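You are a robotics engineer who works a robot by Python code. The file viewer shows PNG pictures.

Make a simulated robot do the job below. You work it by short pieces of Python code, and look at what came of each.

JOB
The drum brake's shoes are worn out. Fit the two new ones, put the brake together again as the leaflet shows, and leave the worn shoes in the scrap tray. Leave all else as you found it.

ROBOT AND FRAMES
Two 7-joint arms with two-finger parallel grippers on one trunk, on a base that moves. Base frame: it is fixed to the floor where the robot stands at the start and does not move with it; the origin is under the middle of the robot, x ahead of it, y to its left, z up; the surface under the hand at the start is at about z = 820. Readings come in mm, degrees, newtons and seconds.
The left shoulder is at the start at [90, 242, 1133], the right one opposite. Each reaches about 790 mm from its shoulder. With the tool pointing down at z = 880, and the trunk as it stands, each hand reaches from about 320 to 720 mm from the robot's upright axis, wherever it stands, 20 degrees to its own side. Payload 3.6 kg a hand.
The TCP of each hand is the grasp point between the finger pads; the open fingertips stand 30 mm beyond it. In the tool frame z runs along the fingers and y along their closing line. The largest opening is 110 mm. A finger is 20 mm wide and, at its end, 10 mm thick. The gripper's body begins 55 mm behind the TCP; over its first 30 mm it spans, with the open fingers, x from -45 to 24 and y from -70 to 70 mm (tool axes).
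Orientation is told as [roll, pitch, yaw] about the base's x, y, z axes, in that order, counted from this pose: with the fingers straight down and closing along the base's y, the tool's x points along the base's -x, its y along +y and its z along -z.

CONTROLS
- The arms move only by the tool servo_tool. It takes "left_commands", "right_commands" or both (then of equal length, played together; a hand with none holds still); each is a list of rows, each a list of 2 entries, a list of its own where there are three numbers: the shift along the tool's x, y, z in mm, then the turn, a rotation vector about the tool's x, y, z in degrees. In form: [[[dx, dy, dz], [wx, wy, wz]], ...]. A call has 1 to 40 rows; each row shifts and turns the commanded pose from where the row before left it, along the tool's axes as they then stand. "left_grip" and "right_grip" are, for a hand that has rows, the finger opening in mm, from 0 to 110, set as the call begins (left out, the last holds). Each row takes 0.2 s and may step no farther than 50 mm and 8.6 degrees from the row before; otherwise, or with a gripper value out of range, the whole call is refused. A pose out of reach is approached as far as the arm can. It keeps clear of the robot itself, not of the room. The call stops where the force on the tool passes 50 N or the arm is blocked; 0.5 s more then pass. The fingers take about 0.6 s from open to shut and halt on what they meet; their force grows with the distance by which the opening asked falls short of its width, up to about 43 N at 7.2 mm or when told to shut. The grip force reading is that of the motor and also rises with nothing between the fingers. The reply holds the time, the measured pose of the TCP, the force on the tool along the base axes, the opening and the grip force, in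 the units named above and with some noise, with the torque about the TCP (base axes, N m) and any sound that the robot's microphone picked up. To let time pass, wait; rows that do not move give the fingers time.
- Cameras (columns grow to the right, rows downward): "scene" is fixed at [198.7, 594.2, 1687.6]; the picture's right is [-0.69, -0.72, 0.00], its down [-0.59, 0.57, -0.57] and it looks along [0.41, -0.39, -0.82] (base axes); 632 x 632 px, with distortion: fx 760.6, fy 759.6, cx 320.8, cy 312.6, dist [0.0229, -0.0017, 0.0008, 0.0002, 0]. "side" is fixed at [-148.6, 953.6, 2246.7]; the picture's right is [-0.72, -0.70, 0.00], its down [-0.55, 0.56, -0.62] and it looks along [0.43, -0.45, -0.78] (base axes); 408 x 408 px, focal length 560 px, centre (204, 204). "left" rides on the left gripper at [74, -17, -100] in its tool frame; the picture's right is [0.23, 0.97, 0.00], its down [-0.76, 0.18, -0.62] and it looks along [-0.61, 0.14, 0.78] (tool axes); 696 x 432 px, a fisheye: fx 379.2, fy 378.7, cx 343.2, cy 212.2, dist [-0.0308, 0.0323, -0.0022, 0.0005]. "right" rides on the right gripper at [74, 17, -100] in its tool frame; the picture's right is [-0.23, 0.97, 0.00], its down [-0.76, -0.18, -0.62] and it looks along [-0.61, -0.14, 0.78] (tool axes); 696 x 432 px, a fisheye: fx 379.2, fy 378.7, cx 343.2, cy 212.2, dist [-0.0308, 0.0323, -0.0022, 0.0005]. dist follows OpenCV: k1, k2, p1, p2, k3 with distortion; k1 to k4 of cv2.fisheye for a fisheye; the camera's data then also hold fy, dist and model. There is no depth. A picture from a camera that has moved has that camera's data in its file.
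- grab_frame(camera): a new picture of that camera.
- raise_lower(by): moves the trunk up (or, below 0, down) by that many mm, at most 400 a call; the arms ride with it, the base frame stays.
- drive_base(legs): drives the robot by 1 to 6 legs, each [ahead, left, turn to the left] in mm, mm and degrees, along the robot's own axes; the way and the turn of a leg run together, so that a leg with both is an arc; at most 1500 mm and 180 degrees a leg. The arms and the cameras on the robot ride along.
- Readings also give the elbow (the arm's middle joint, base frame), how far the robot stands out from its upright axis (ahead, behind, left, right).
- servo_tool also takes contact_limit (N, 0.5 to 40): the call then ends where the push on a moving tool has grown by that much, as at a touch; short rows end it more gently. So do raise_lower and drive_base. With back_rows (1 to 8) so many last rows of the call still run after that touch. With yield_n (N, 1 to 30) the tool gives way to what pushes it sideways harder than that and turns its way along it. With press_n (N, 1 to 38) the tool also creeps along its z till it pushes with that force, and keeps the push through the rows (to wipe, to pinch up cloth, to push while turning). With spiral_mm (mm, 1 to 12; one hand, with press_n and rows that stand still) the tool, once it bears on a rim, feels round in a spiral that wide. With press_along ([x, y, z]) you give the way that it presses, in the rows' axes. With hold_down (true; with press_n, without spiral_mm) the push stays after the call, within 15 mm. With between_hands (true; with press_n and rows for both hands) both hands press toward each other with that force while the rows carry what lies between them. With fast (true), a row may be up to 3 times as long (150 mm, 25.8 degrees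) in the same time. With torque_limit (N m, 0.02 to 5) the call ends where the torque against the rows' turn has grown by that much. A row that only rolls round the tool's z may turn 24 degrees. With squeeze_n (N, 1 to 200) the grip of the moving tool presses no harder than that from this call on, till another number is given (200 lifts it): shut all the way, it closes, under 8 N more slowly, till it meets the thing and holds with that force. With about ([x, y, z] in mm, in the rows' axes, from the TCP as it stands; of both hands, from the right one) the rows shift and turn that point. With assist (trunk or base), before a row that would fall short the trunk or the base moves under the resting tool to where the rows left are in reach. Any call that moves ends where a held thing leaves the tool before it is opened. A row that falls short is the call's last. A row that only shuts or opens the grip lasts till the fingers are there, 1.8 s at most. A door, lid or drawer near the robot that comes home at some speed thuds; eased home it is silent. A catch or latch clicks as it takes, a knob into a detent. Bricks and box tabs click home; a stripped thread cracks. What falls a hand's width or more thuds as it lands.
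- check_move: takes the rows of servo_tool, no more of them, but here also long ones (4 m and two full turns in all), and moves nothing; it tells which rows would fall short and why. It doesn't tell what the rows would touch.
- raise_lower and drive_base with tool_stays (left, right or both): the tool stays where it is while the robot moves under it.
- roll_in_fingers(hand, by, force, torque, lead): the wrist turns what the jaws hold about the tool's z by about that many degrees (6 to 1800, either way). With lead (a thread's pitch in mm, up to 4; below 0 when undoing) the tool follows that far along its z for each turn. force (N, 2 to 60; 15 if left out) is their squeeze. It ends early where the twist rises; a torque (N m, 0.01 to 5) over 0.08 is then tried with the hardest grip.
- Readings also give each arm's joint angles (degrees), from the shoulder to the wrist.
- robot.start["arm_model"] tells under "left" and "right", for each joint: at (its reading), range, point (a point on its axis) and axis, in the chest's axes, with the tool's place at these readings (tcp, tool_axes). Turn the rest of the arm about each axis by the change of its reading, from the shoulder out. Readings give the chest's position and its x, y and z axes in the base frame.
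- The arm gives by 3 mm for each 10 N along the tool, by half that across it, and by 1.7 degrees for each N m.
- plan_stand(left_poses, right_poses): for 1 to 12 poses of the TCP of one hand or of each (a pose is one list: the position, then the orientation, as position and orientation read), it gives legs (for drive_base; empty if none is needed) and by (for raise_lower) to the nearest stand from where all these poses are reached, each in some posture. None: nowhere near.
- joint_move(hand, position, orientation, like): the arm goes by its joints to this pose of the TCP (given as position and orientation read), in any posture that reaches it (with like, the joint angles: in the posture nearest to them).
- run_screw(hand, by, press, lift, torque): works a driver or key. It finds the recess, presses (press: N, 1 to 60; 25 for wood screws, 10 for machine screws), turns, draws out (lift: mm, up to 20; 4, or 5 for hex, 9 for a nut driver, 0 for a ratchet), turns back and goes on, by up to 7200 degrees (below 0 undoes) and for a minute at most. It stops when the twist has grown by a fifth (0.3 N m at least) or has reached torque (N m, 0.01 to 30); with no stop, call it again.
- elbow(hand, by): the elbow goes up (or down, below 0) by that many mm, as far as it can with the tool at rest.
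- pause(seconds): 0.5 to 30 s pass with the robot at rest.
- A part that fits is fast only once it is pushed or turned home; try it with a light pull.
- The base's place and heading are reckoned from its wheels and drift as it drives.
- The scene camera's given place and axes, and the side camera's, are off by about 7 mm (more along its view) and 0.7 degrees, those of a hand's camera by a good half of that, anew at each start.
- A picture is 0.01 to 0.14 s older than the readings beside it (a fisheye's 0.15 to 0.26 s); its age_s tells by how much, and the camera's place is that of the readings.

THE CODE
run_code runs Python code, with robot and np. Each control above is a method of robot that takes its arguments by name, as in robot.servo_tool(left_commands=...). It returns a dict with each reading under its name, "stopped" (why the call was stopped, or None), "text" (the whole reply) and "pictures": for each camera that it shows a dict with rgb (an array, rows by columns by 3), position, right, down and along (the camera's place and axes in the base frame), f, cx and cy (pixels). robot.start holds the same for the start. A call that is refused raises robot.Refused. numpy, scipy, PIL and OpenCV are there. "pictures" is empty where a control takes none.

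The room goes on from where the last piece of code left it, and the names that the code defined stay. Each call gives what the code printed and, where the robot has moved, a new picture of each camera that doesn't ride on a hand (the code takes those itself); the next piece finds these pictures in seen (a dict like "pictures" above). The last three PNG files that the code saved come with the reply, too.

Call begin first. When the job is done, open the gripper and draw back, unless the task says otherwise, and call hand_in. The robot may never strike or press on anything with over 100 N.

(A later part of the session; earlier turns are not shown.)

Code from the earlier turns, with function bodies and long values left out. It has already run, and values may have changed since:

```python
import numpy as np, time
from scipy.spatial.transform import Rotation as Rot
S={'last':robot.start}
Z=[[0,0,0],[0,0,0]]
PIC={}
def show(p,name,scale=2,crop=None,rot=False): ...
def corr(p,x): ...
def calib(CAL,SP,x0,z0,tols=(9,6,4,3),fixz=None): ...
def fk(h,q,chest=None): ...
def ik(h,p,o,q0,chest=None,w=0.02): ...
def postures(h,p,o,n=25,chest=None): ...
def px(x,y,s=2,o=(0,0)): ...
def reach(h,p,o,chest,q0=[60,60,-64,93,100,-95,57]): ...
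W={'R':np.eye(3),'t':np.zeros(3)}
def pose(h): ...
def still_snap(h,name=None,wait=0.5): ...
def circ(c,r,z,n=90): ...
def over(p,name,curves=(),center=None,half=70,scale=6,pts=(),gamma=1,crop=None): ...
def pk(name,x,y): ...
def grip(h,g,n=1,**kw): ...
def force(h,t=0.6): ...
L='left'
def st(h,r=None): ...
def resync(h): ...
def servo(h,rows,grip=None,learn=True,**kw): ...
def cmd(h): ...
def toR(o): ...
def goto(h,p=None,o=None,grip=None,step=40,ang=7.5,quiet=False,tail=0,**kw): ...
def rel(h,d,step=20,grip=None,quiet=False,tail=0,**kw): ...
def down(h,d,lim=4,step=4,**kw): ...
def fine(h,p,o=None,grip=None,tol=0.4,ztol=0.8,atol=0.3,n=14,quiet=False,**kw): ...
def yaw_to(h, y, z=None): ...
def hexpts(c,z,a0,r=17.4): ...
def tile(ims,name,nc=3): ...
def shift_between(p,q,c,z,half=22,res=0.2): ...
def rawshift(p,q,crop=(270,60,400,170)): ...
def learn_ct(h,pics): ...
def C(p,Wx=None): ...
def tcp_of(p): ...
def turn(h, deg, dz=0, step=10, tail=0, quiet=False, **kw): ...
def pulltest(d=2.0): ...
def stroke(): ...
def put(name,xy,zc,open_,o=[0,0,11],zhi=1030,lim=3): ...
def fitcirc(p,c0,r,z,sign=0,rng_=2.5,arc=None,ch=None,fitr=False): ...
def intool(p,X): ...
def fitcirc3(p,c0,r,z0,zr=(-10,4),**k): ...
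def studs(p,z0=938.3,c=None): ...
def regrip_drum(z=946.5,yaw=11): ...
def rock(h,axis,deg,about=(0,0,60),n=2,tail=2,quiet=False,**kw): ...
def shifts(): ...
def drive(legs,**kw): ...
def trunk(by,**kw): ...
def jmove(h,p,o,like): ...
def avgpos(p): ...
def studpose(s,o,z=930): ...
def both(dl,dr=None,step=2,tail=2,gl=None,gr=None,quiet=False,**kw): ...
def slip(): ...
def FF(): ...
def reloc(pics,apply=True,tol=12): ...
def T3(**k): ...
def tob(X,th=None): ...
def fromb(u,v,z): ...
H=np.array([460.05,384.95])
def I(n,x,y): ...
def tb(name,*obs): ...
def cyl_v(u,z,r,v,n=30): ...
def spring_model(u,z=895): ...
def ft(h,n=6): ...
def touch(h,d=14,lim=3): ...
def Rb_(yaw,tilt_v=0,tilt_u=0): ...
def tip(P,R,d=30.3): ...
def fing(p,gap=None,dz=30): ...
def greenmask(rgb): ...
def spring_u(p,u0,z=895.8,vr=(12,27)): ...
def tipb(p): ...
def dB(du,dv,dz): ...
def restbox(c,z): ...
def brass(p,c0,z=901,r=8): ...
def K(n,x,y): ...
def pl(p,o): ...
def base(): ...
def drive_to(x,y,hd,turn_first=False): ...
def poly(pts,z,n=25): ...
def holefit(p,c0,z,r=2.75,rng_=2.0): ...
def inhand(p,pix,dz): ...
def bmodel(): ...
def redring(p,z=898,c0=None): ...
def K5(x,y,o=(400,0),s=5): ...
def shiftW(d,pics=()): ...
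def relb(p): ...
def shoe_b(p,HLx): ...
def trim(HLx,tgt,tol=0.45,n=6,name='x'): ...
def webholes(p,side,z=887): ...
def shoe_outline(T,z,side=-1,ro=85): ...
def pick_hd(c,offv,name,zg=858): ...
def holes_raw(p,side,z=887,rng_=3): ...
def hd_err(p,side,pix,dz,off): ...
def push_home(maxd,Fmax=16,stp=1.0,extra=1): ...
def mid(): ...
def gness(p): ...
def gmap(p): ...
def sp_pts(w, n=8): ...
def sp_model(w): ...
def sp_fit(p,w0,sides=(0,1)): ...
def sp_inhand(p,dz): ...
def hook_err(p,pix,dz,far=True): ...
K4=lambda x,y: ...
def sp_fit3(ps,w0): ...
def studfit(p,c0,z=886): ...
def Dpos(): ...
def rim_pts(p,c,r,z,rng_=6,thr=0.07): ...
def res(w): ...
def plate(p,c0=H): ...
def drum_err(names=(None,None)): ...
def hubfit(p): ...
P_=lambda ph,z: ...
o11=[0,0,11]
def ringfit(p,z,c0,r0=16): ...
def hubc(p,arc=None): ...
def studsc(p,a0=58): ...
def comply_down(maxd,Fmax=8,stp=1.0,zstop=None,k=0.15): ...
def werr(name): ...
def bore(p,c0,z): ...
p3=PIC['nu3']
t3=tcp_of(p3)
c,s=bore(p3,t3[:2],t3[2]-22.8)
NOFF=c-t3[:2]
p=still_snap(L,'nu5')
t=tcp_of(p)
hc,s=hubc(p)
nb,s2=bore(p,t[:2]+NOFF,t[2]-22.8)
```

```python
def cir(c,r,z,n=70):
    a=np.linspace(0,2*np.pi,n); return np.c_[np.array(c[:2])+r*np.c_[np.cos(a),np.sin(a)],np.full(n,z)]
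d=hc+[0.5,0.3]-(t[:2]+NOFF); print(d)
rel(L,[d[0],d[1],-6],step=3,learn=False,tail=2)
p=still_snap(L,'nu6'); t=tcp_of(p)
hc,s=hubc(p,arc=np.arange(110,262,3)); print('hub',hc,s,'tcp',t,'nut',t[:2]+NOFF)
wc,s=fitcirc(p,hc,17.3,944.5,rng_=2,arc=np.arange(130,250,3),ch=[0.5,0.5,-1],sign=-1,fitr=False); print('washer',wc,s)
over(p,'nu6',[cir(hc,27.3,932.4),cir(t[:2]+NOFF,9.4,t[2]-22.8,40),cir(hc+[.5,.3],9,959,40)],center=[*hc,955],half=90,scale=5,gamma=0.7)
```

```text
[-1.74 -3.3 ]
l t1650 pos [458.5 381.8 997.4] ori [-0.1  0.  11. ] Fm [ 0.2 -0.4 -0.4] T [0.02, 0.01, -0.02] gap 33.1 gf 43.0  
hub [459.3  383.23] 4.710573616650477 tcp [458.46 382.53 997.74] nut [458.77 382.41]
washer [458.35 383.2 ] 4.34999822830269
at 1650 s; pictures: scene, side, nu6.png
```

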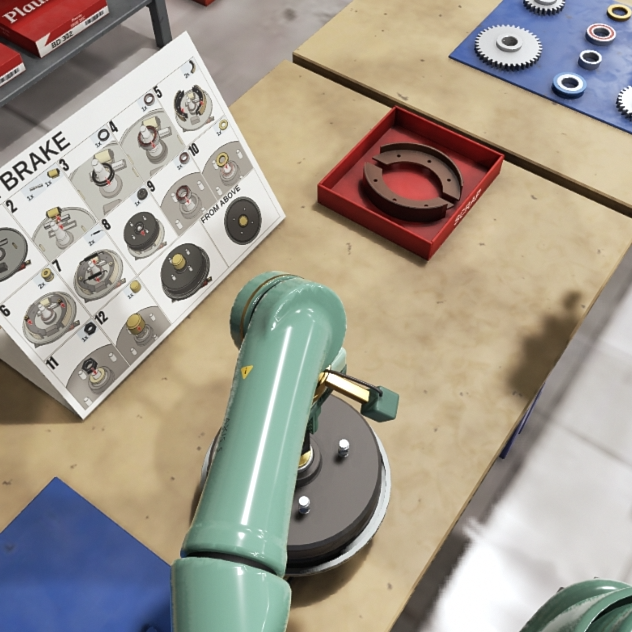

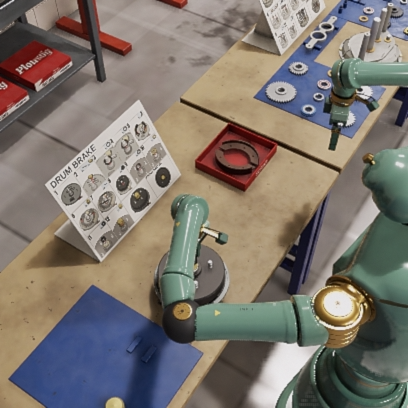

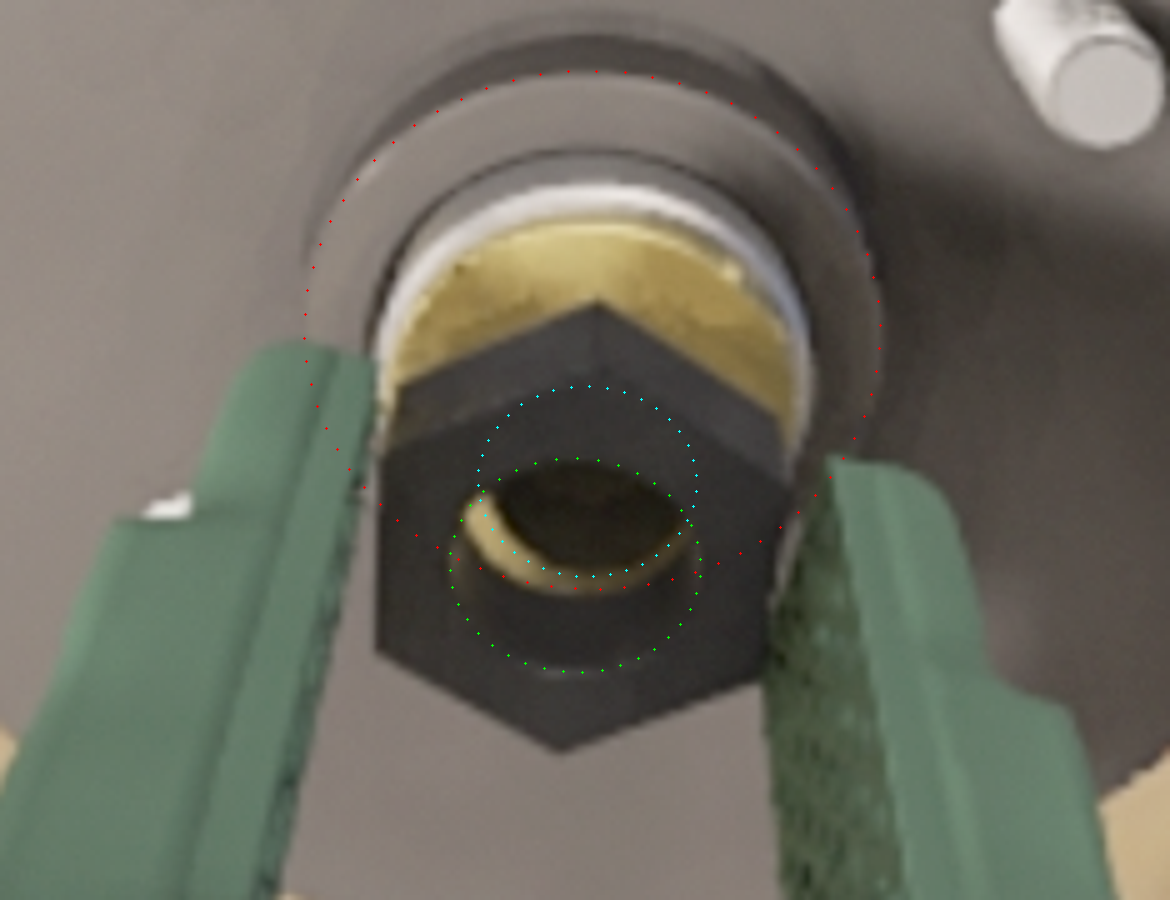

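```python
rel(L,[0.8,1.1,-2],step=2,learn=False,tail=2)
comply_down(14,Fmax=4,stp=1.0)
p=still_snap(L,'nu7'); t=tcp_of(p)
hc,s=hubc(p,arc=np.arange(110,262,3)); print('hub',hc,s,'tcp',t,'nut',t[:2]+NOFF)
over(p,'nu7',[cir(hc,27.3,932.4),cir(t[:2]+NOFF,9.4,t[2]-22.8,40),cir(hc+[.5,.3],9,959,40)],center=[*hc,955],half=90,scale=5,gamma=0.7)
```

```text
l t1651 pos [458.7 384.4 994.4] ori [-0.1  0.  11. ] Fm [ 0.1  0.2 -0.5] T [0.01, 0.0, 0.0] gap 33.1 gf 43.7  
l t1652 pos [457.9 381.  994.9] ori [-0.1  0.  11. ] Fm [-0.2  0.4 -0.2] T [-0.04, 0.02, -0.02] gap 33.1 gf 42.7  
l t1652 pos [458.2 381.9 992.6] ori [-0.1  0.  11. ] Fm [ 0.3  0.5 -0.4] T [-0.02, 0.02, 0.01] gap 33.1 gf 43.3  
l t1653 pos [458.2 382.  992.6] ori [-0.1  0.  11. ] Fm [-0.1 -0.2 -1.1] T [-0.01, 0.01, 0.01] gap 33.1 gf 43.4  
l t1654 pos [460.5 383.1 990.5] ori [-0.  -0.1 11. ] Fm [ 0.3  0.6 -0.2] T [0.03, 0.01, 0.04] gap 33.1 gf 43.1  
l t1654 pos [460.3 383.3 990.1] ori [-0.  -0.2 11. ] Fm [2.  0.9 0.2] T [0.02, -0.08, -0.01] gap 33.1 gf 43.4  
l t1655 pos [458.5 382.6 989.8] ori [-0.  -0.2 11. ] Fm [2.3 0.9 0. ] T [0.02, -0.07, -0.01] gap 33.1 gf 43.0  
l t1656 pos [458.  383.  988.8] ori [-0.1  0.  11. ] Fm [-0.6  0.4 -0.9] T [0.06, 0.0, 0.06] gap 33.1 gf 42.9  
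l t1657 pos [457.6 383.  988.4] ori [-0.1 -0.1 11. ] Fm [ 1.   0.1 -0.2] T [0.0, -0.05, -0.02] gap 33.1 gf 43.3  
l t1657 pos [460.  383.8 985.6] ori [-0.1  0.  11. ] Fm [-0.1  0.2 -0.8] T [-0.03, -0.03, -0.02] gap 33.1 gf 43.4  
l t1658 pos [459.9 382.3 985.6] ori [-0.  -0.1 11. ] Fm [ 0.4  1.4 -0. ] T [0.01, -0.03, -0.03] gap 33.1 gf 43.3  
l t1659 pos [459.3 384.4 985.1] ori [ 0.  0. 11.] Fm [0.3 1.1 0.2] T [0.03, -0.03, -0.01] gap 33.1 gf 43.1  
l t1659 pos [459.3 384.4 985.1] ori [ 0.  0. 11.] Fm [-1.4  1.1  3.6] T [0.07, 0.02, 0.02] gap 33.1 gf 43.2  
l t1660 pos [459.3 384.4 985.1] ori [-0.  -0.1 11. ] Fm [-0.1 -0.2  5. ] T [0.06, 0.04, -0.01] gap 33.1 gf 42.7  
hub [457.98 383.81] 4.894215505708419 tcp [458.87 384.53 985.31] nut [459.18 384.4 ]
at 1661 s; pictures: scene, side, nu7.png
```

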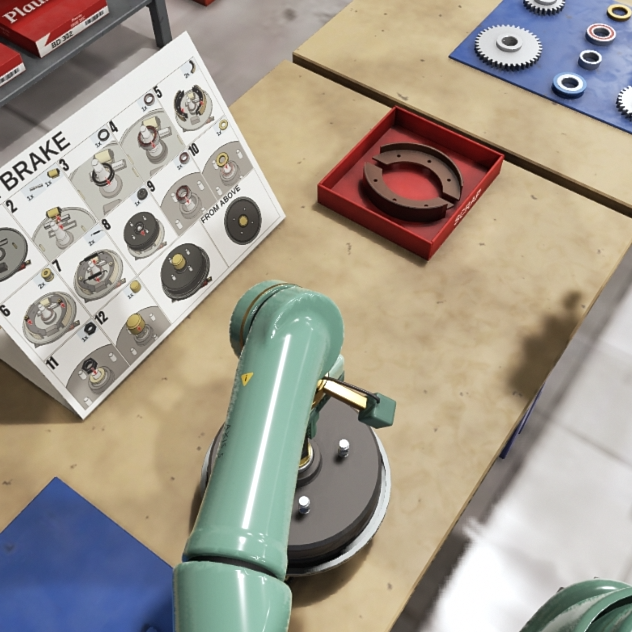

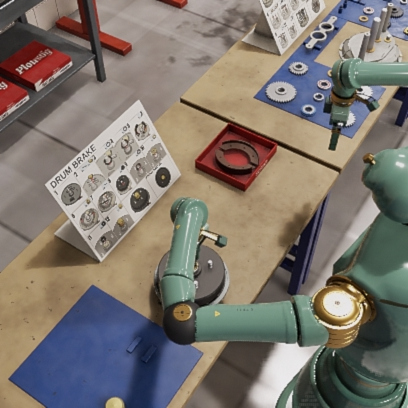

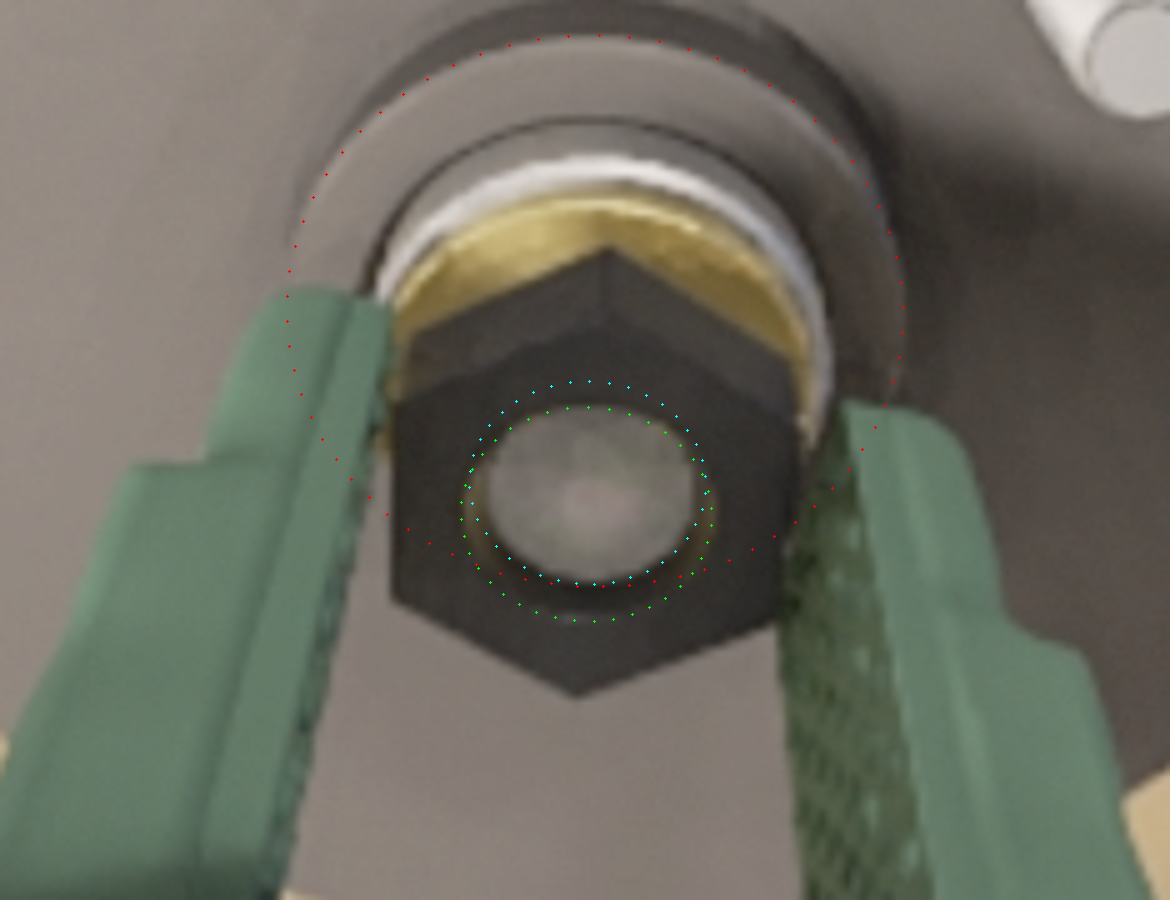

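```python
r=turn(L,-60,dz=-0.25,step=10,tail=2,torque_limit=0.3); print(r['stopped'], r.get('heard'))
r=turn(L,-60,dz=-0.25,step=10,tail=2,torque_limit=0.3); print(r['stopped'], r.get('heard'))
print(r['text'][:900])
p=still_snap(L,'nu8'); t=tcp_of(p)
over(p,'nu8',[cir(t[:2],9.4,t[2]-22.8,40)],center=[*t[:2],955],half=90,scale=5,gamma=0.7)
```

```text
l t1662 pos [459.3 384.8 984.8] ori [  0.1  -0.3 -48.9] Fm [ 0.3 -0.4  4.9] T [-0.01, 0.0, 0.04] gap 33.1 gf 42.7  
None None
l t1664 pos [459.7 384.8 984.6] ori [   0.1    0.1 -108.6] Fm [1.9 0.6 3.6] T [0.02, 0.0, 0.02] gap 32.9 gf 43.0  
None None
t: 1664.0
left_position: [456.2, 397.3, 984.6]
left_orientation: [0.1, 0.1, -107.4]
left_ft_force: [1.4, 0.7, 2.6]
left_mean force: [1.87, 0.65, 3.6]
left_torque: [0.02, 0.0, 0.02]
left_finger_gap: 32.9
left_grasp_force: 43.0
left_joint angles: [79.0, 47.4, -68.2, 103.0, 122.6, -124.3, -13.7]
left_elbow: [253.5, 595.7, 1130.5]
right_position: [410.8, -139.1, 1132.0]
right_orientation: [0.0, 0.5, 31.6]
right_ft_force: [0.0, -0.5, 0.0]
right_mean force: [0.5, -0.11, 0.17]
right_torque: [-0.03, 0.01, 0.02]
right_finger_gap: 109.7
right_grasp_force: 0.0
right_joint angles: [125.9, 59.9, -100.3, 112.6, 149.9, -121.1, 64.5]
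right_elbow: [220.9, -354.0, 1273.9]
left joints allow a turn about the tool's z of: [180.0, -200.0]
trunk travel left (down, up): [-311.0, 452.0]
robot x, y, heading: [-23.3, 132.7, 2.0]
stands out: [551.0, 282.0, 527.0, 566.0]
chest position: [25.3, 136.0, 1197.6]
chest a
at 1665 s; pictures: scene, side, nu8.png
```

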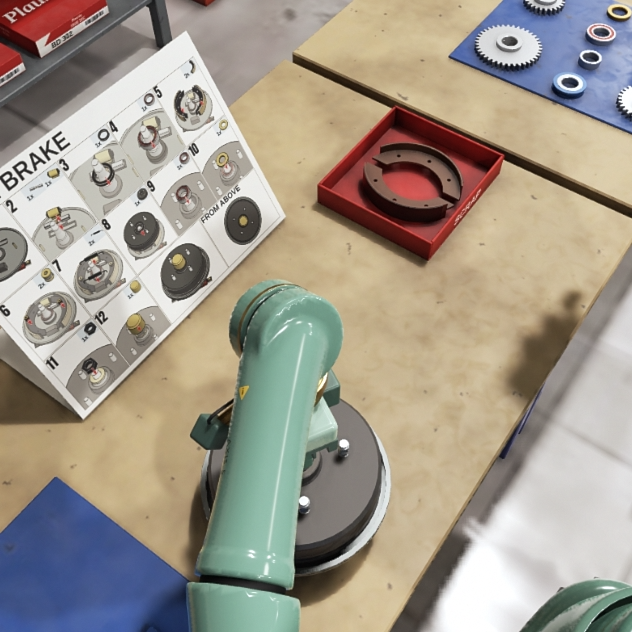

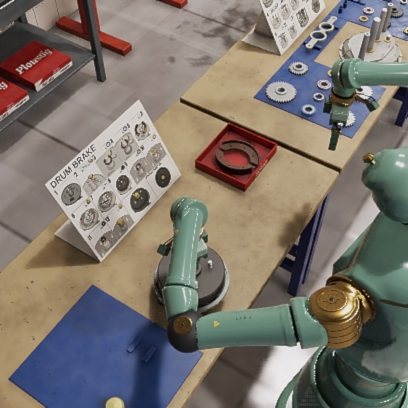

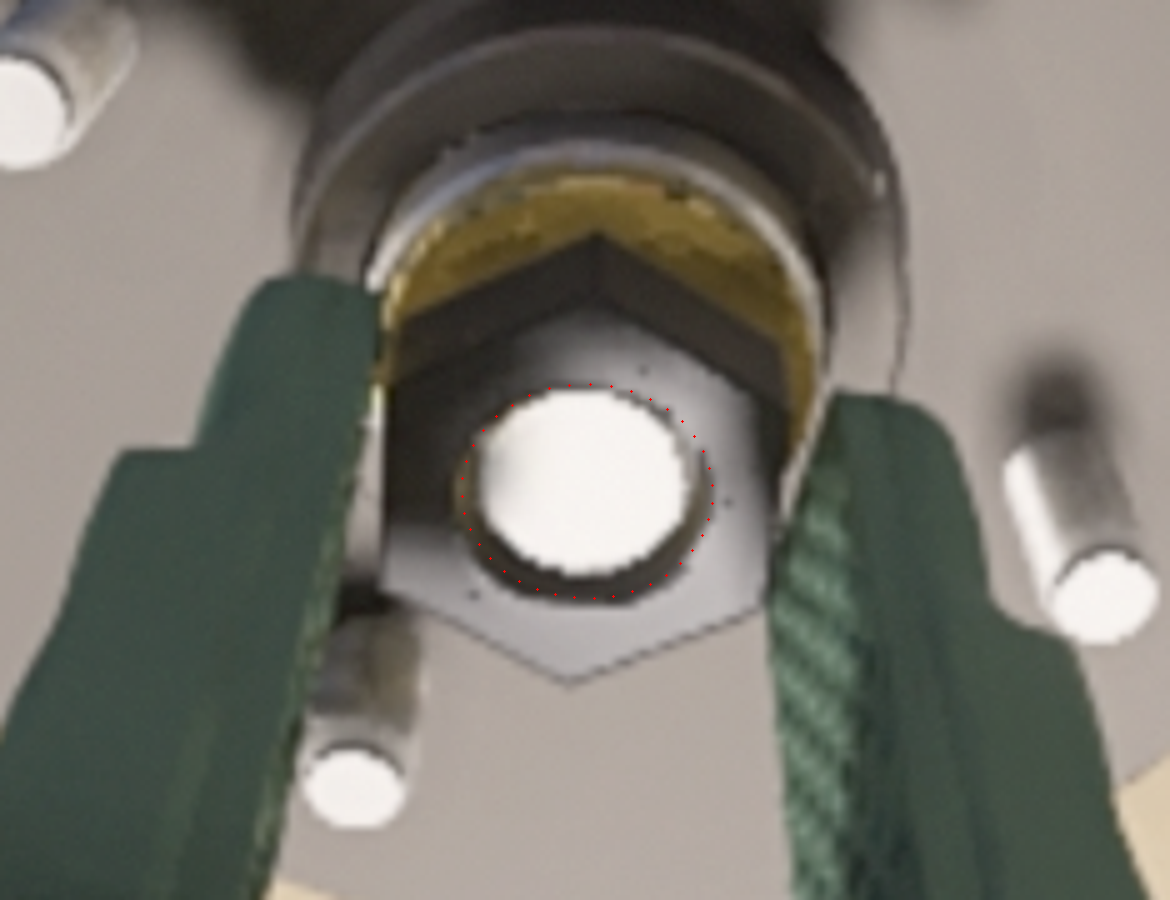

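```python
TOT=120
def stroke(deg=180,lim=0.25):
    global TOT
    grip(L,46,n=1)
    turn(L,deg,dz=0,step=20,tail=1,quiet=True)
    grip(L,0,n=1); servo(L,[Z,Z],learn=False); st(L)
    y0=S['last']['left_orientation'][2]
    r=turn(L,-deg,dz=-1.5*deg/360,step=12,tail=2,torque_limit=lim)
    y1=S['last']['left_orientation'][2]
    dd=(y0-y1)%360; TOT+=dd; print('turned',round(dd,1),'total',round(TOT,1),r['stopped'],r.get('heard'))
    return r
for i in range(2):
    r=stroke()
    if r['stopped']: break
p=still_snap(L,'nu9'); t=tcp_of(p)
over(p,'nu9',[cir(t[:2],9.4,t[2]-22.8,40)],center=[*t[:2],955],half=90,scale=5,gamma=0.7)
```

```text
l t1665 pos [458.9 383.9 982.1] ori [   0.1    0.1 -108.6] Fm [ 0.6 -0.   1. ] T [0.03, 0.01, -0.02] gap 45.8 gf 0.0  
l t1668 pos [459.2 384.3 981. ] ori [-0.2  0.  71.2] Fm [ 0.5  0.3 -0. ] T [-0.01, -0.04, 0.0] gap 32.9 gf 43.4  
l t1669 pos [459.2 384.3 981. ] ori [-0.2  0.  71.2] Fm [0.1 0.4 0.2] T [0.03, -0.02, 0.04] gap 32.9 gf 43.2  
l t1672 pos [459.4 382.8 979.6] ori [  -0.1    0.1 -109.2] Fm [-0.3  2.   0. ] T [0.05, -0.02, 0.01] gap 32.8 gf 43.1  
turned 180.4 total 300.4 None None
l t1673 pos [459.2 381.8 980.8] ori [  -0.1    0.1 -109.2] Fm [ 0.1  1.6 -0.9] T [0.03, 0.0, 0.0] gap 45.6 gf 0.0  
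l t1676 pos [459.2 384.4 980.3] ori [-0.2 -0.1 71.1] Fm [1.6 0.6 0.9] T [0.0, 0.01, -0.01] gap 32.5 gf 42.6  
l t1677 pos [459.2 384.4 980.3] ori [-0.2 -0.1 71.1] Fm [3.2 0.2 1.3] T [-0.02, 0.0, 0.02] gap 32.5 gf 43.0  
l t1680 pos [458.9 384.1 980.1] ori [   0.1    0.1 -109.1] Fm [3.  3.5 4.2] T [0.03, -0.04, 0.06] gap 29.3 gf 42.5  
turned 180.2 total 480.6 None None
at 1681 s; pictures: scene, side, nu9.png
```

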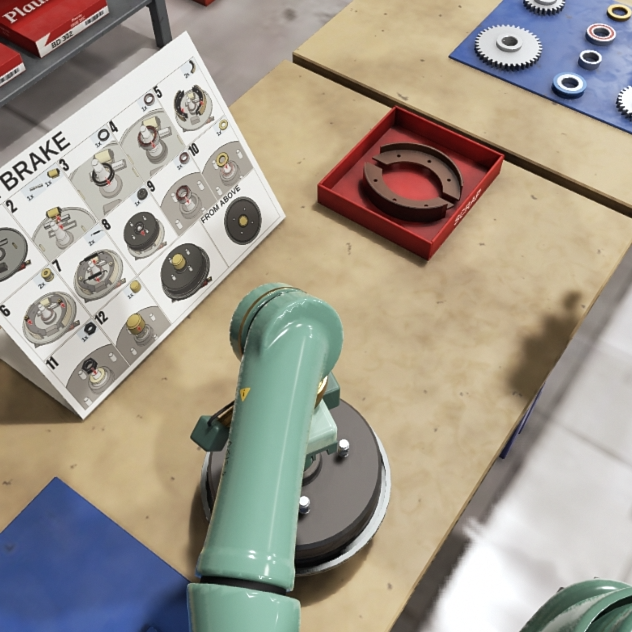

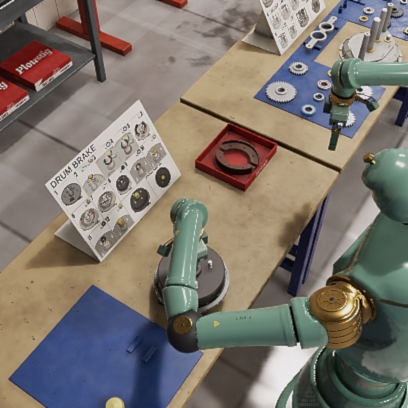

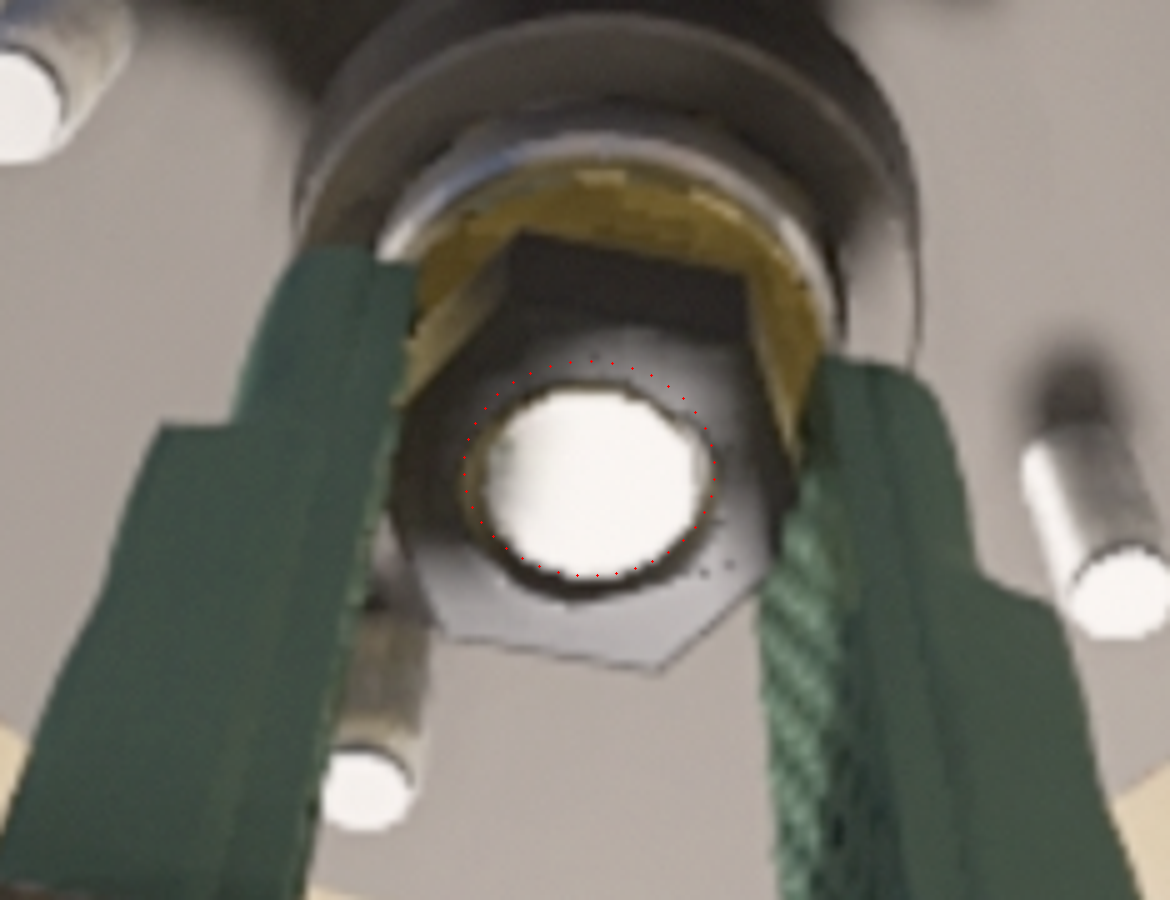

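```python
def stroke(deg=180,lim=0.25,up=0.0):
    global TOT
    grip(L,46,n=1)
    turn(L,deg,dz=up,step=20,tail=1,quiet=True)
    grip(L,0,n=1); servo(L,[Z,Z],learn=False); st(L)
    y0=S['last']['left_orientation'][2]
    r=turn(L,-deg,dz=-1.5*deg/360,step=12,tail=2,torque_limit=lim)
    y1=S['last']['left_orientation'][2]
    dd=(y0-y1)%360; TOT+=dd; print('turned',round(dd,1),'total',round(TOT,1),r['stopped'],r.get('heard'))
    return r
for i in range(3):
    r=stroke(up=0.9)
    if r['stopped']: break
p=still_snap(L,'nu10'); t=tcp_of(p)
over(p,'nu10',[cir(t[:2],9.4,962.2-TOT/240,40)],center=[*t[:2],955],half=90,scale=5,gamma=0.7)
```

```text
l t1682 pos [459.4 383.  980.6] ori [   0.1    0.2 -109.6] Fm [ 0.2  0.7 -0.6] T [-0.03, 0.04, 0.03] gap 46.0 gf 0.0  
l t1685 pos [459.5 382.9 980.3] ori [ 0.3  0.1 71.3] Fm [ 1.1 -0.2  0.8] T [-0.01, 0.02, 0.01] gap 29.3 gf 43.4  
l t1686 pos [459.5 382.9 980.3] ori [ 0.3  0.1 71.3] Fm [ 0.7 -1.2  1.1] T [0.03, -0.01, -0.01] gap 29.3 gf 42.6  
l t1689 pos [458.9 382.8 979.2] ori [   0.2    0.1 -109.3] Fm [2.9 3.  2. ] T [-0.01, -0.03, 0.05] gap 29.3 gf 42.6  
turned 180.6 total 661.2 None None
l t1691 pos [459.2 384.9 980.2] ori [   0.2    0.1 -109.4] Fm [1.3 0.1 0. ] T [0.01, -0.03, -0.01] gap 46.2 gf 0.1  
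l t1694 pos [459.4 383.2 979.2] ori [ 0.2  0.1 71.2] Fm [-1.1  0.4  0.2] T [0.01, -0.04, 0.06] gap 29.1 gf 43.6  
l t1694 pos [459.4 383.2 979.2] ori [ 0.2  0.1 71.2] Fm [-2.   0.4  0.2] T [-0.01, 0.0, 0.03] gap 29.1 gf 43.4  
l t1698 pos [460.1 383.9 978.4] ori [   0.1    0.1 -108.9] Fm [2.4 4.2 0.8] T [0.07, 0.05, 0.03] gap 29.1 gf 43.2  
turned 180.1 total 841.3 None None
l t1699 pos [460.3 382.9 977.9] ori [   0.     0.1 -109.4] Fm [-0.1  0.7 -0.5] T [0.01, 0.01, 0.03] gap 46.1 gf 0.1  
l t1702 pos [459.  383.1 978.7] ori [ 0.  -0.1 71.2] Fm [0.5 0.3 0.8] T [-0.01, -0.09, 0.02] gap 29.1 gf 43.2  
l t1702 pos [459.  383.1 978.7] ori [ 0.  -0.1 71.2] Fm [ 2.7 -0.1  0.3] T [-0.01, -0.09, 0.04] gap 29.1 gf 43.0  
l t1706 pos [459.4 384.3 978.6] ori [   0.1   -0.1 -109.1] Fm [ 2.8 -0.3  0.8] T [0.0, 0.03, 0.07] gap 29.1 gf 42.7  
turned 180.3 total 1021.6 None None
at 1707 s; pictures: scene, side, nu10.png
```

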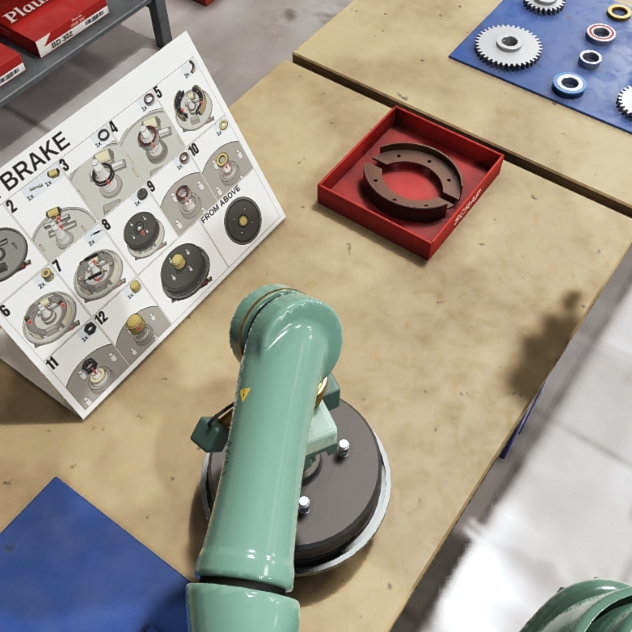

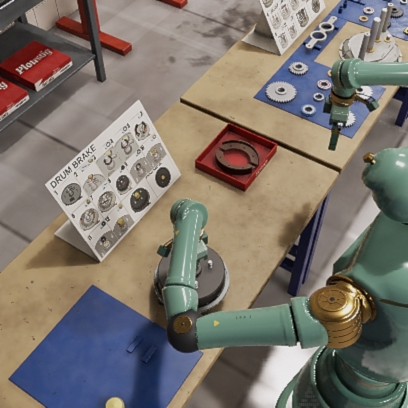

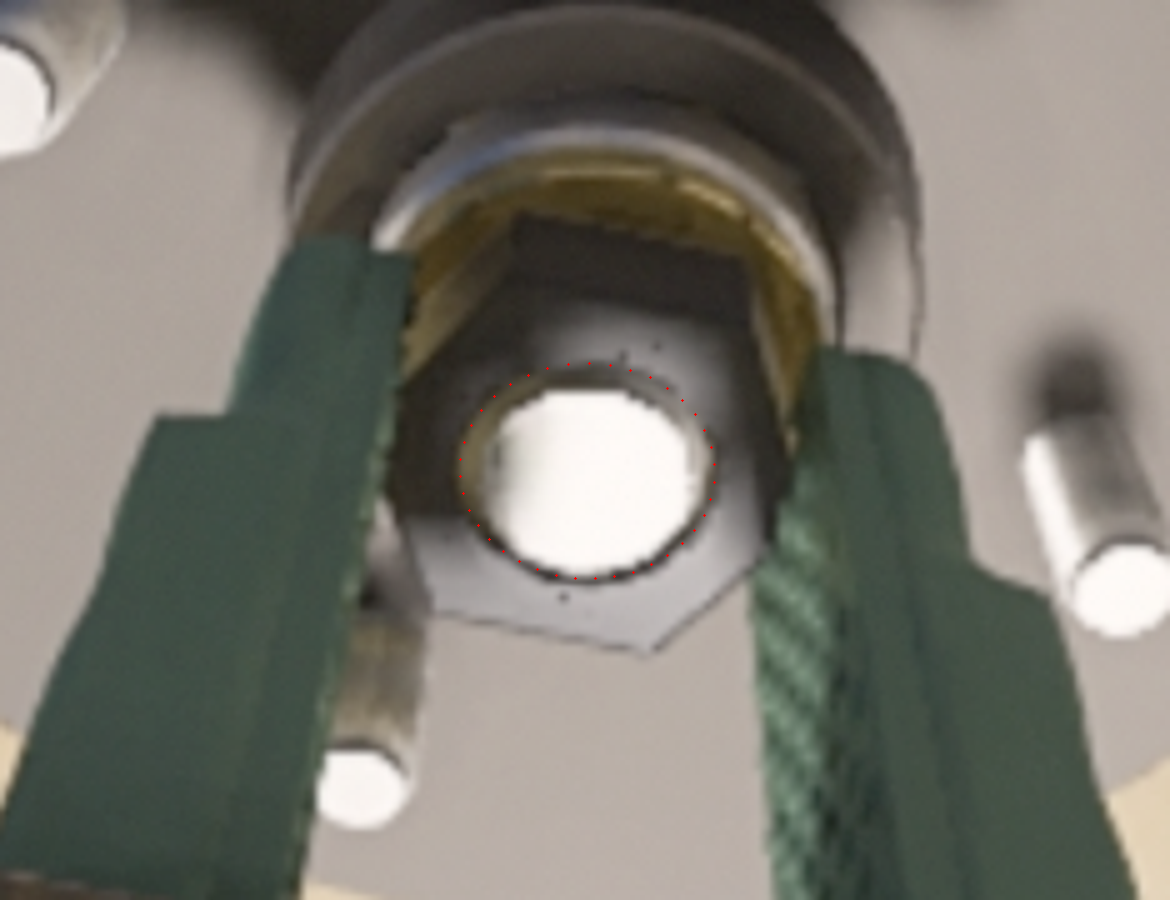

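```python
for i in range(3):
    r=stroke(up=1.4,lim=0.2)
    if r['stopped']: break
print(r['text'][:300])
p=still_snap(L,'nu11'); t=tcp_of(p)
over(p,'nu11',[cir(t[:2],9.4,max(956.2,962.2-TOT/240),40)],center=[*t[:2],955],half=90,scale=5,gamma=0.7)
```

```text
l t1707 pos [457.7 382.9 977.6] ori [   0.1   -0.1 -109.2] Fm [ 0.8  0.  -0.1] T [0.0, 0.03, -0.01] gap 45.9 gf 0.0  
l t1710 pos [459.4 384.4 978.9] ori [ 0.   0.  71.2] Fm [2.  0.3 0.8] T [0.0, 0.0, -0.01] gap 29.0 gf 42.5  
l t1711 pos [459.4 384.4 978.9] ori [ 0.   0.  71.2] Fm [2.9 0.4 1.1] T [0.02, 0.0, 0.02] gap 29.0 gf 43.0  
l t1714 pos [460.3 383.4 978.3] ori [   0.2    0.  -109.1] Fm [ 3.3 -2.2  1.4] T [0.01, -0.05, 0.02] gap 29.0 gf 42.9  
turned 180.3 total 1201.9 None None
l t1716 pos [460.1 383.6 978.2] ori [   0.2    0.  -109.6] Fm [ 0.3 -0.7 -0.5] T [-0.04, -0.07, -0.06] gap 46.1 gf 0.0  
l t1720 pos [459.2 383.6 979.4] ori [ 0.2 -0.1 71. ] Fm [-1.   0.7  0.8] T [-0.05, -0.01, 0.01] gap 29.5 gf 42.7  
l t1720 pos [459.2 383.6 979.4] ori [ 0.1 -0.1 71. ] Fm [-1.8  0.6  1.3] T [-0.04, 0.04, -0.01] gap 29.5 gf 42.8  
l t1724 pos [458.7 383.4 977.8] ori [   0.    -0.2 -109. ] Fm [-1.8  0.9  1.4] T [0.04, -0.03, 0.01] gap 29.5 gf 42.4  
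turned 180.0 total 1381.9 None None
l t1724 pos [459.7 382.5 977.1] ori [   0.1   -0.1 -109.1] Fm [-1.   0.6  0.6] T [0.0, 0.01, -0.05] gap 46.2 gf 0.0  
l t1727 pos [459.8 382.4 979.9] ori [ 0.2 -0.1 71.1] Fm [ 0.8 -0.8  0.7] T [-0.03, 0.02, -0.01] gap 29.0 gf 43.3  
l t1728 pos [459.8 382.4 979.9] ori [ 0.2 -0.1 71.1] Fm [ 1.1 -1.9  1.3] T [0.0, -0.02, 0.03] gap 29.0 gf 43.1  
l t1730 pos [459.5 382.8 979.6] ori [ 0.3 -0.1 -2.2] F [ 1.  -1.8  0.7] T [-0.04, -0.05, -0.29] gap 29.0 gf 42.8 STOP: stopped in row 8 (left hand): the torque grew by the amount asked; the commanded pose is n 
turned 73.3 total 1455.2 stopped in row 8 (left hand): the torque grew by the amount asked; the commanded pose is now the measured one None
t: 1729.6
left_position: [456.0, 395.3, 979.6]
left_orientation: [0.3, -0.1, -1.0]
left_ft_force: [1.0, -1.8, 0.7]
left_torque: [-0.04, -0.05, -0.29]
left_finger_gap: 29.0
left_grasp_force: 42.8
left_joint angles: [92.8, 49.4, -88.0, 103.0, 120.7, -108.0, 85.3]
left_elbow: [254.9, 604.4, 1178.3]
rig
at 1730 s; pictures: scene, side, nu11.png
```

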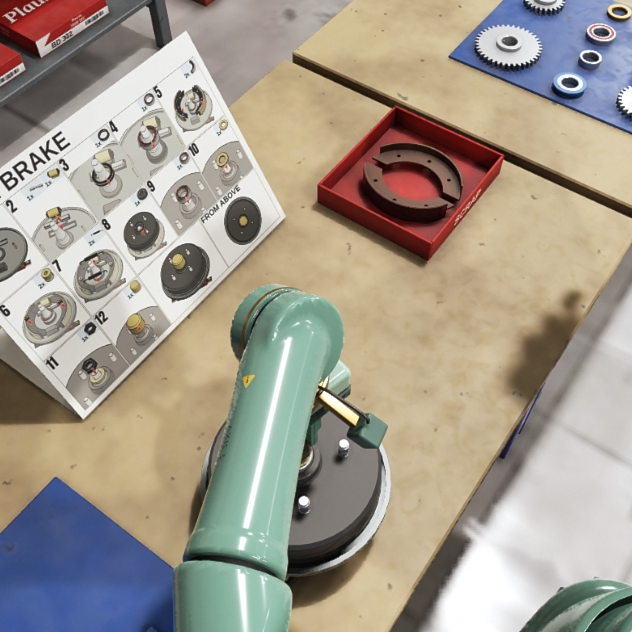

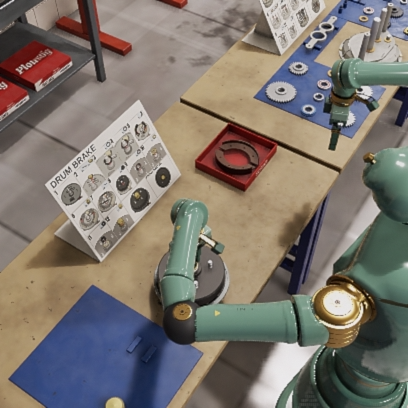

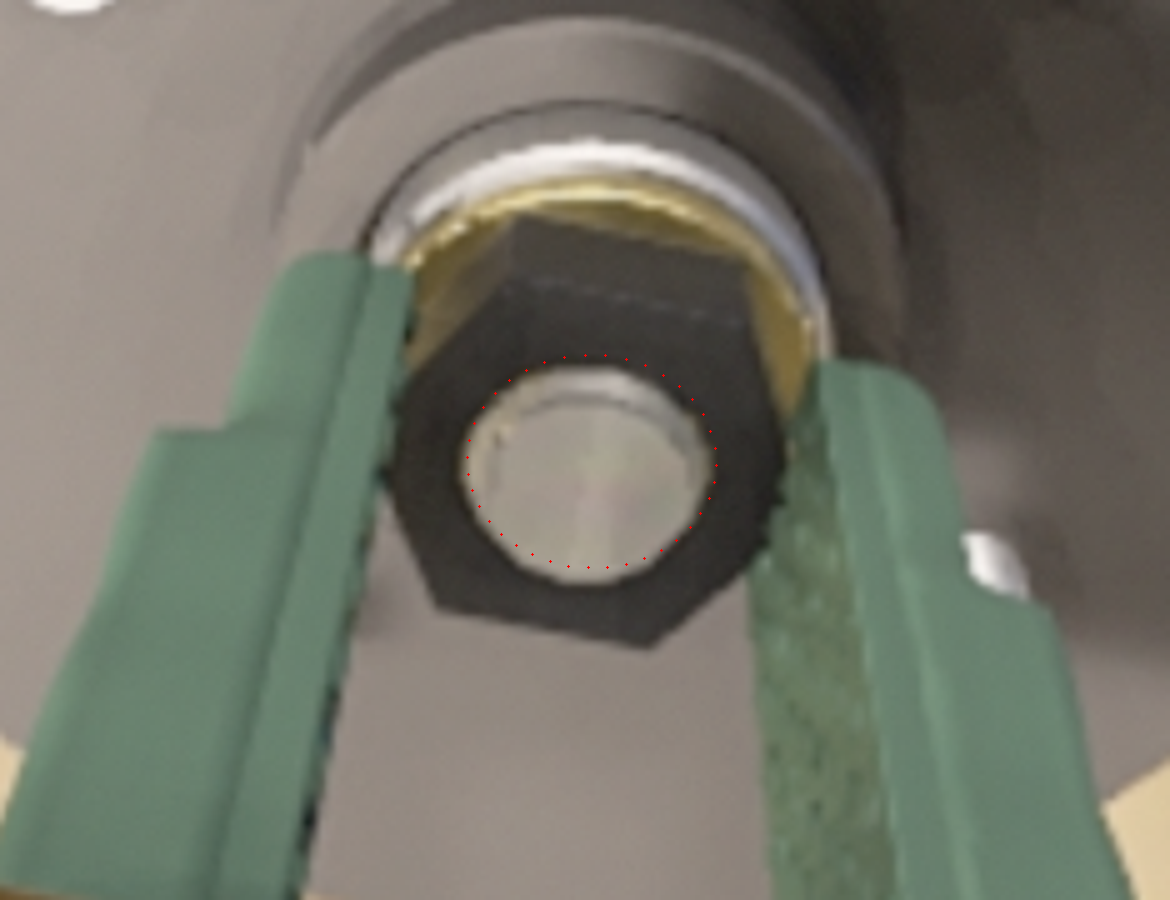

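```python
for i in range(8):
    r=turn(L,-2.5,dz=0,step=2.5,tail=2,quiet=True)
    Ts=[r['left_torque'][2]]+[servo(L,[Z],learn=False)['left_torque'][2] for k in range(2)]
    print(i,'yaw',r['left_orientation'][2],'Tz',np.round(Ts,2),'gap',r['left_finger_gap'],r.get('heard'))
    if np.mean(Ts)>0.33: break
p=still_snap(L,'nu12'); t=tcp_of(p)
a=over(p,None,[],center=[*t[:2],955],half=80,scale=3,gamma=0.7)
p0=PIC['nut0']; print(p0['tcp'],Rot.from_matrix(p0['R']).as_euler('xyz',degrees=True))
b=over(p0,None,[],center=[*H,955],half=80,scale=3,gamma=0.7)
tile([a,b],'nu12',2)
```

```text
0 yaw -2.3 Tz [0.28 0.33 0.29] gap 29.0 None
1 yaw -4.7 Tz [0.36 0.34 0.32] gap 29.0 None
[459.87 385.37 977.3 ] [180.   -0.2 160.7]
at 1733 s; pictures: scene, side, nu12.png
```

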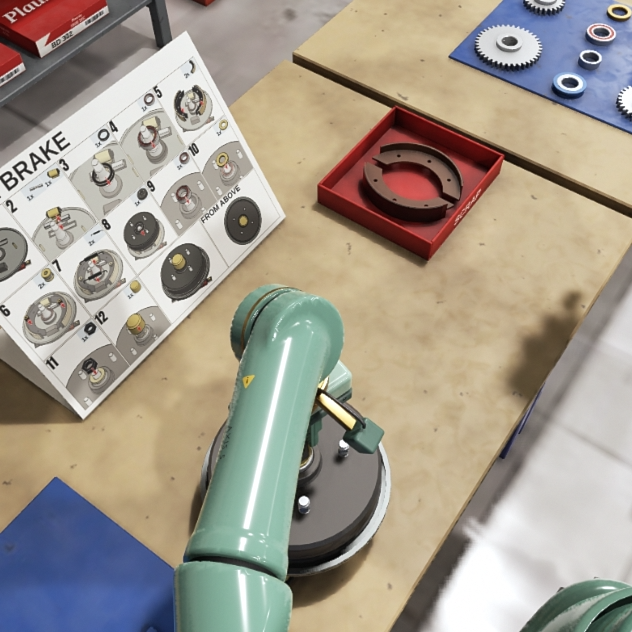

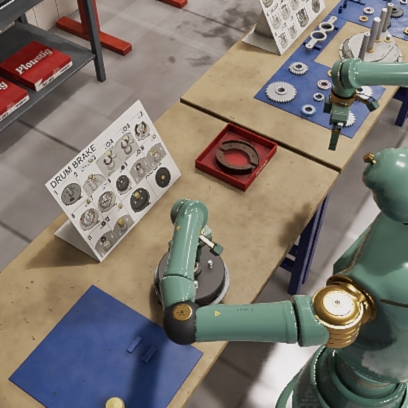

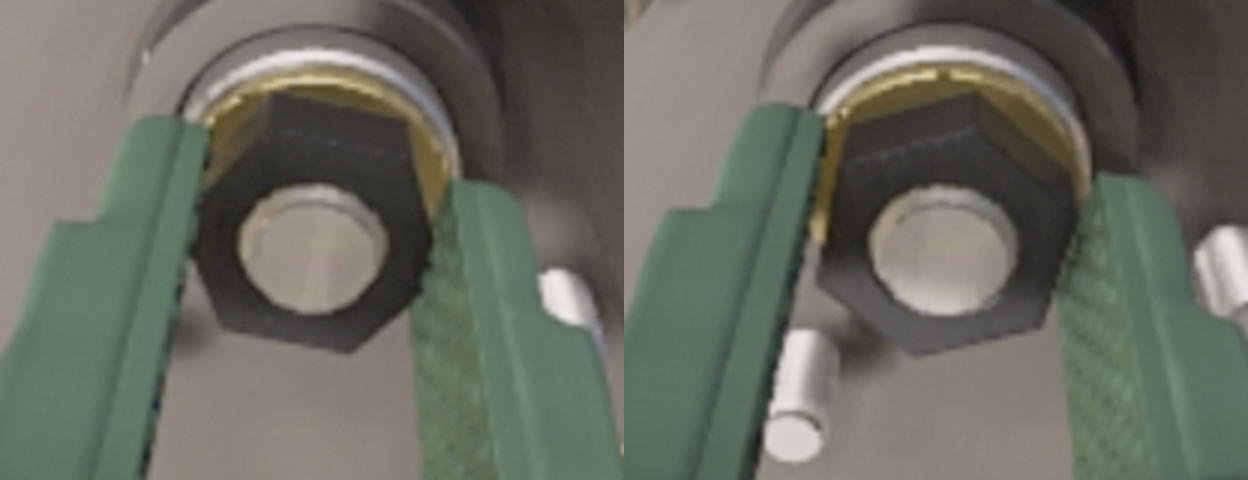

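```python
for i in range(3):
    r=turn(L,-2.0,dz=0,step=2.5,tail=2,quiet=True)
    Ts=[r['left_torque'][2]]+[servo(L,[Z],learn=False)['left_torque'][2] for k in range(3)]
    print(i,'yaw',r['left_orientation'][2],'Tz',np.round(Ts,2),'gap',r['left_finger_gap'],r.get('heard'))
    if np.mean(Ts)>0.41: break
```

```text
0 yaw -6.7 Tz [0.36 0.35 0.34 0.32] gap 29.0 None
1 yaw -8.9 Tz [0.35 0.32 0.34 0.35] gap 29.0 None
2 yaw -10.6 Tz [0.48 0.5  0.49 0.51] gap 29.0 None
at 1738 s; pictures: scene, side
```

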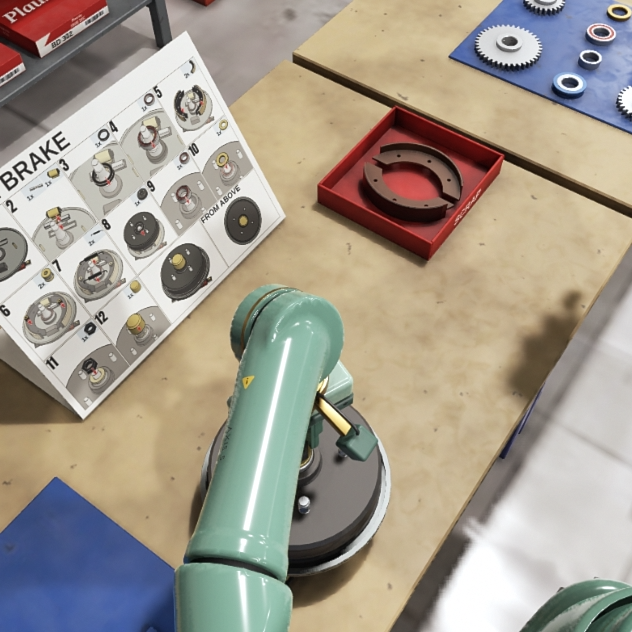

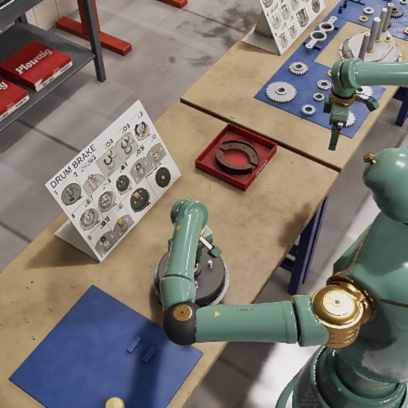

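```python
r=turn(L,-1.0,dz=0,step=2.5,tail=2,quiet=True)
Ts=[r['left_torque'][2]]+[servo(L,[Z],learn=False)['left_torque'][2] for k in range(3)]
print('yaw',r['left_orientation'][2],'Tz',np.round(Ts,2),'gap',r['left_finger_gap'],r.get('heard'))
```

```text
yaw -11.0 Tz [0.75 0.73 0.71 0.69] gap 29.0 None
at 1740 s; pictures: scene, side
```

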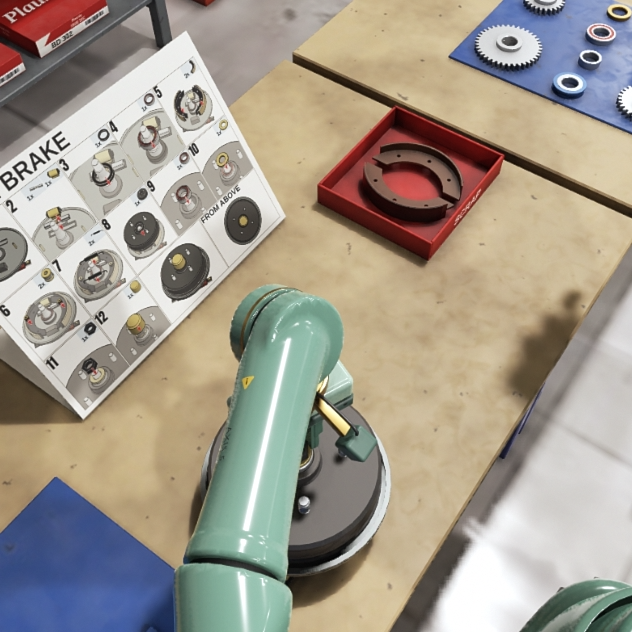

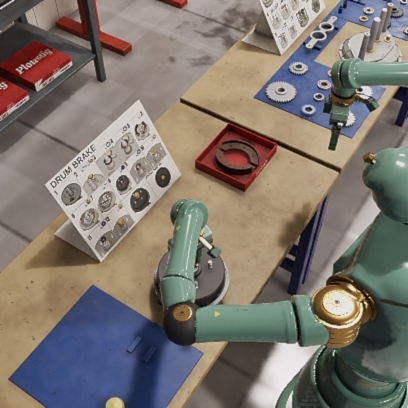

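```python
turn(L,1.0,step=2,tail=1)
grip(L,56,n=1)
rel(L,[0,0,20],step=8)
goto(L,[459.3,383.3,1030],o11,step=15,tail=1)
p=still_snap(L,'nu13'); t=tcp_of(p); hc,s=hubc(p); print(hc,s)
a=over(p,None,[],center=[*hc,945],half=80,scale=4,gamma=0.8)
goto(L,[347,769.5,1030],o11,step=30,grip=62)
goto(L,[347,769.5,925],o11,step=20,tail=2)
p=still_snap(L,'cp1'); t=tcp_of(p); print(t)
b=over(p,None,[cir([347,769.5],23.7,853),cir([347,769.5],20,857.6)],center=[347,769.5,850],half=80,scale=4)
tile([a,b],'cp1',2)
for k in ['cap0','cap1','cap2']:
    print(k,PIC[k]['tcp'],PIC[k].get('gap'))
```

```text
l t1740 pos [459.6 382.9 979.6] ori [  0.   -0.2 -12.2] F [ 0.2 -2.6  0.3] T [-0.03, -0.05, 0.33] gap 29.0 gf 43.2  
l t1741 pos [459.2 383.8 980.1] ori [  0.1  -0.1 -12.6] Fm [-0.  -0.8 -0.7] T [-0.01, 0.01, -0.01] gap 56.3 gf 0.0  
l t1742 pos [459.3 383.8 999.1] ori [  0.1  -0.1 -12.7] F [ 0.2 -0.  -0.9] T [0.03, -0.02, -0.01] gap 56.3 gf 0.1  
l t1743 pos [ 458.9  383.9 1029.4] ori [ 0.  -0.1 11.8] F [-0.3 -0.3  0.2] T [0.03, 0.04, 0.0] gap 56.3 gf 0.1  
[458.52 382.87] 4.577240533950587
l t1747 pos [ 345.8  769.  1027.8] ori [-0.1  0.  11.3] F [-0.8 -0.2 -0.1] T [0.02, 0.0, -0.02] gap 62.2 gf 0.1  
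l t1748 pos [345.1 768.9 924. ] ori [-0.2  0.  10.8] Fm [ 0.  -0.4 -0.1] T [0.0, -0.01, -0.01] gap 62.2 gf 0.2  
[346.17 768.89 925.04]
cap0 [ 460.07  384.57 1002.6 ] 75.5
cap1 [460.77 384.27 967.7 ] 46.8
cap2 [459.07 384.07 983.9 ] 46.8
at 1749 s; pictures: scene, side, cp1.png
```

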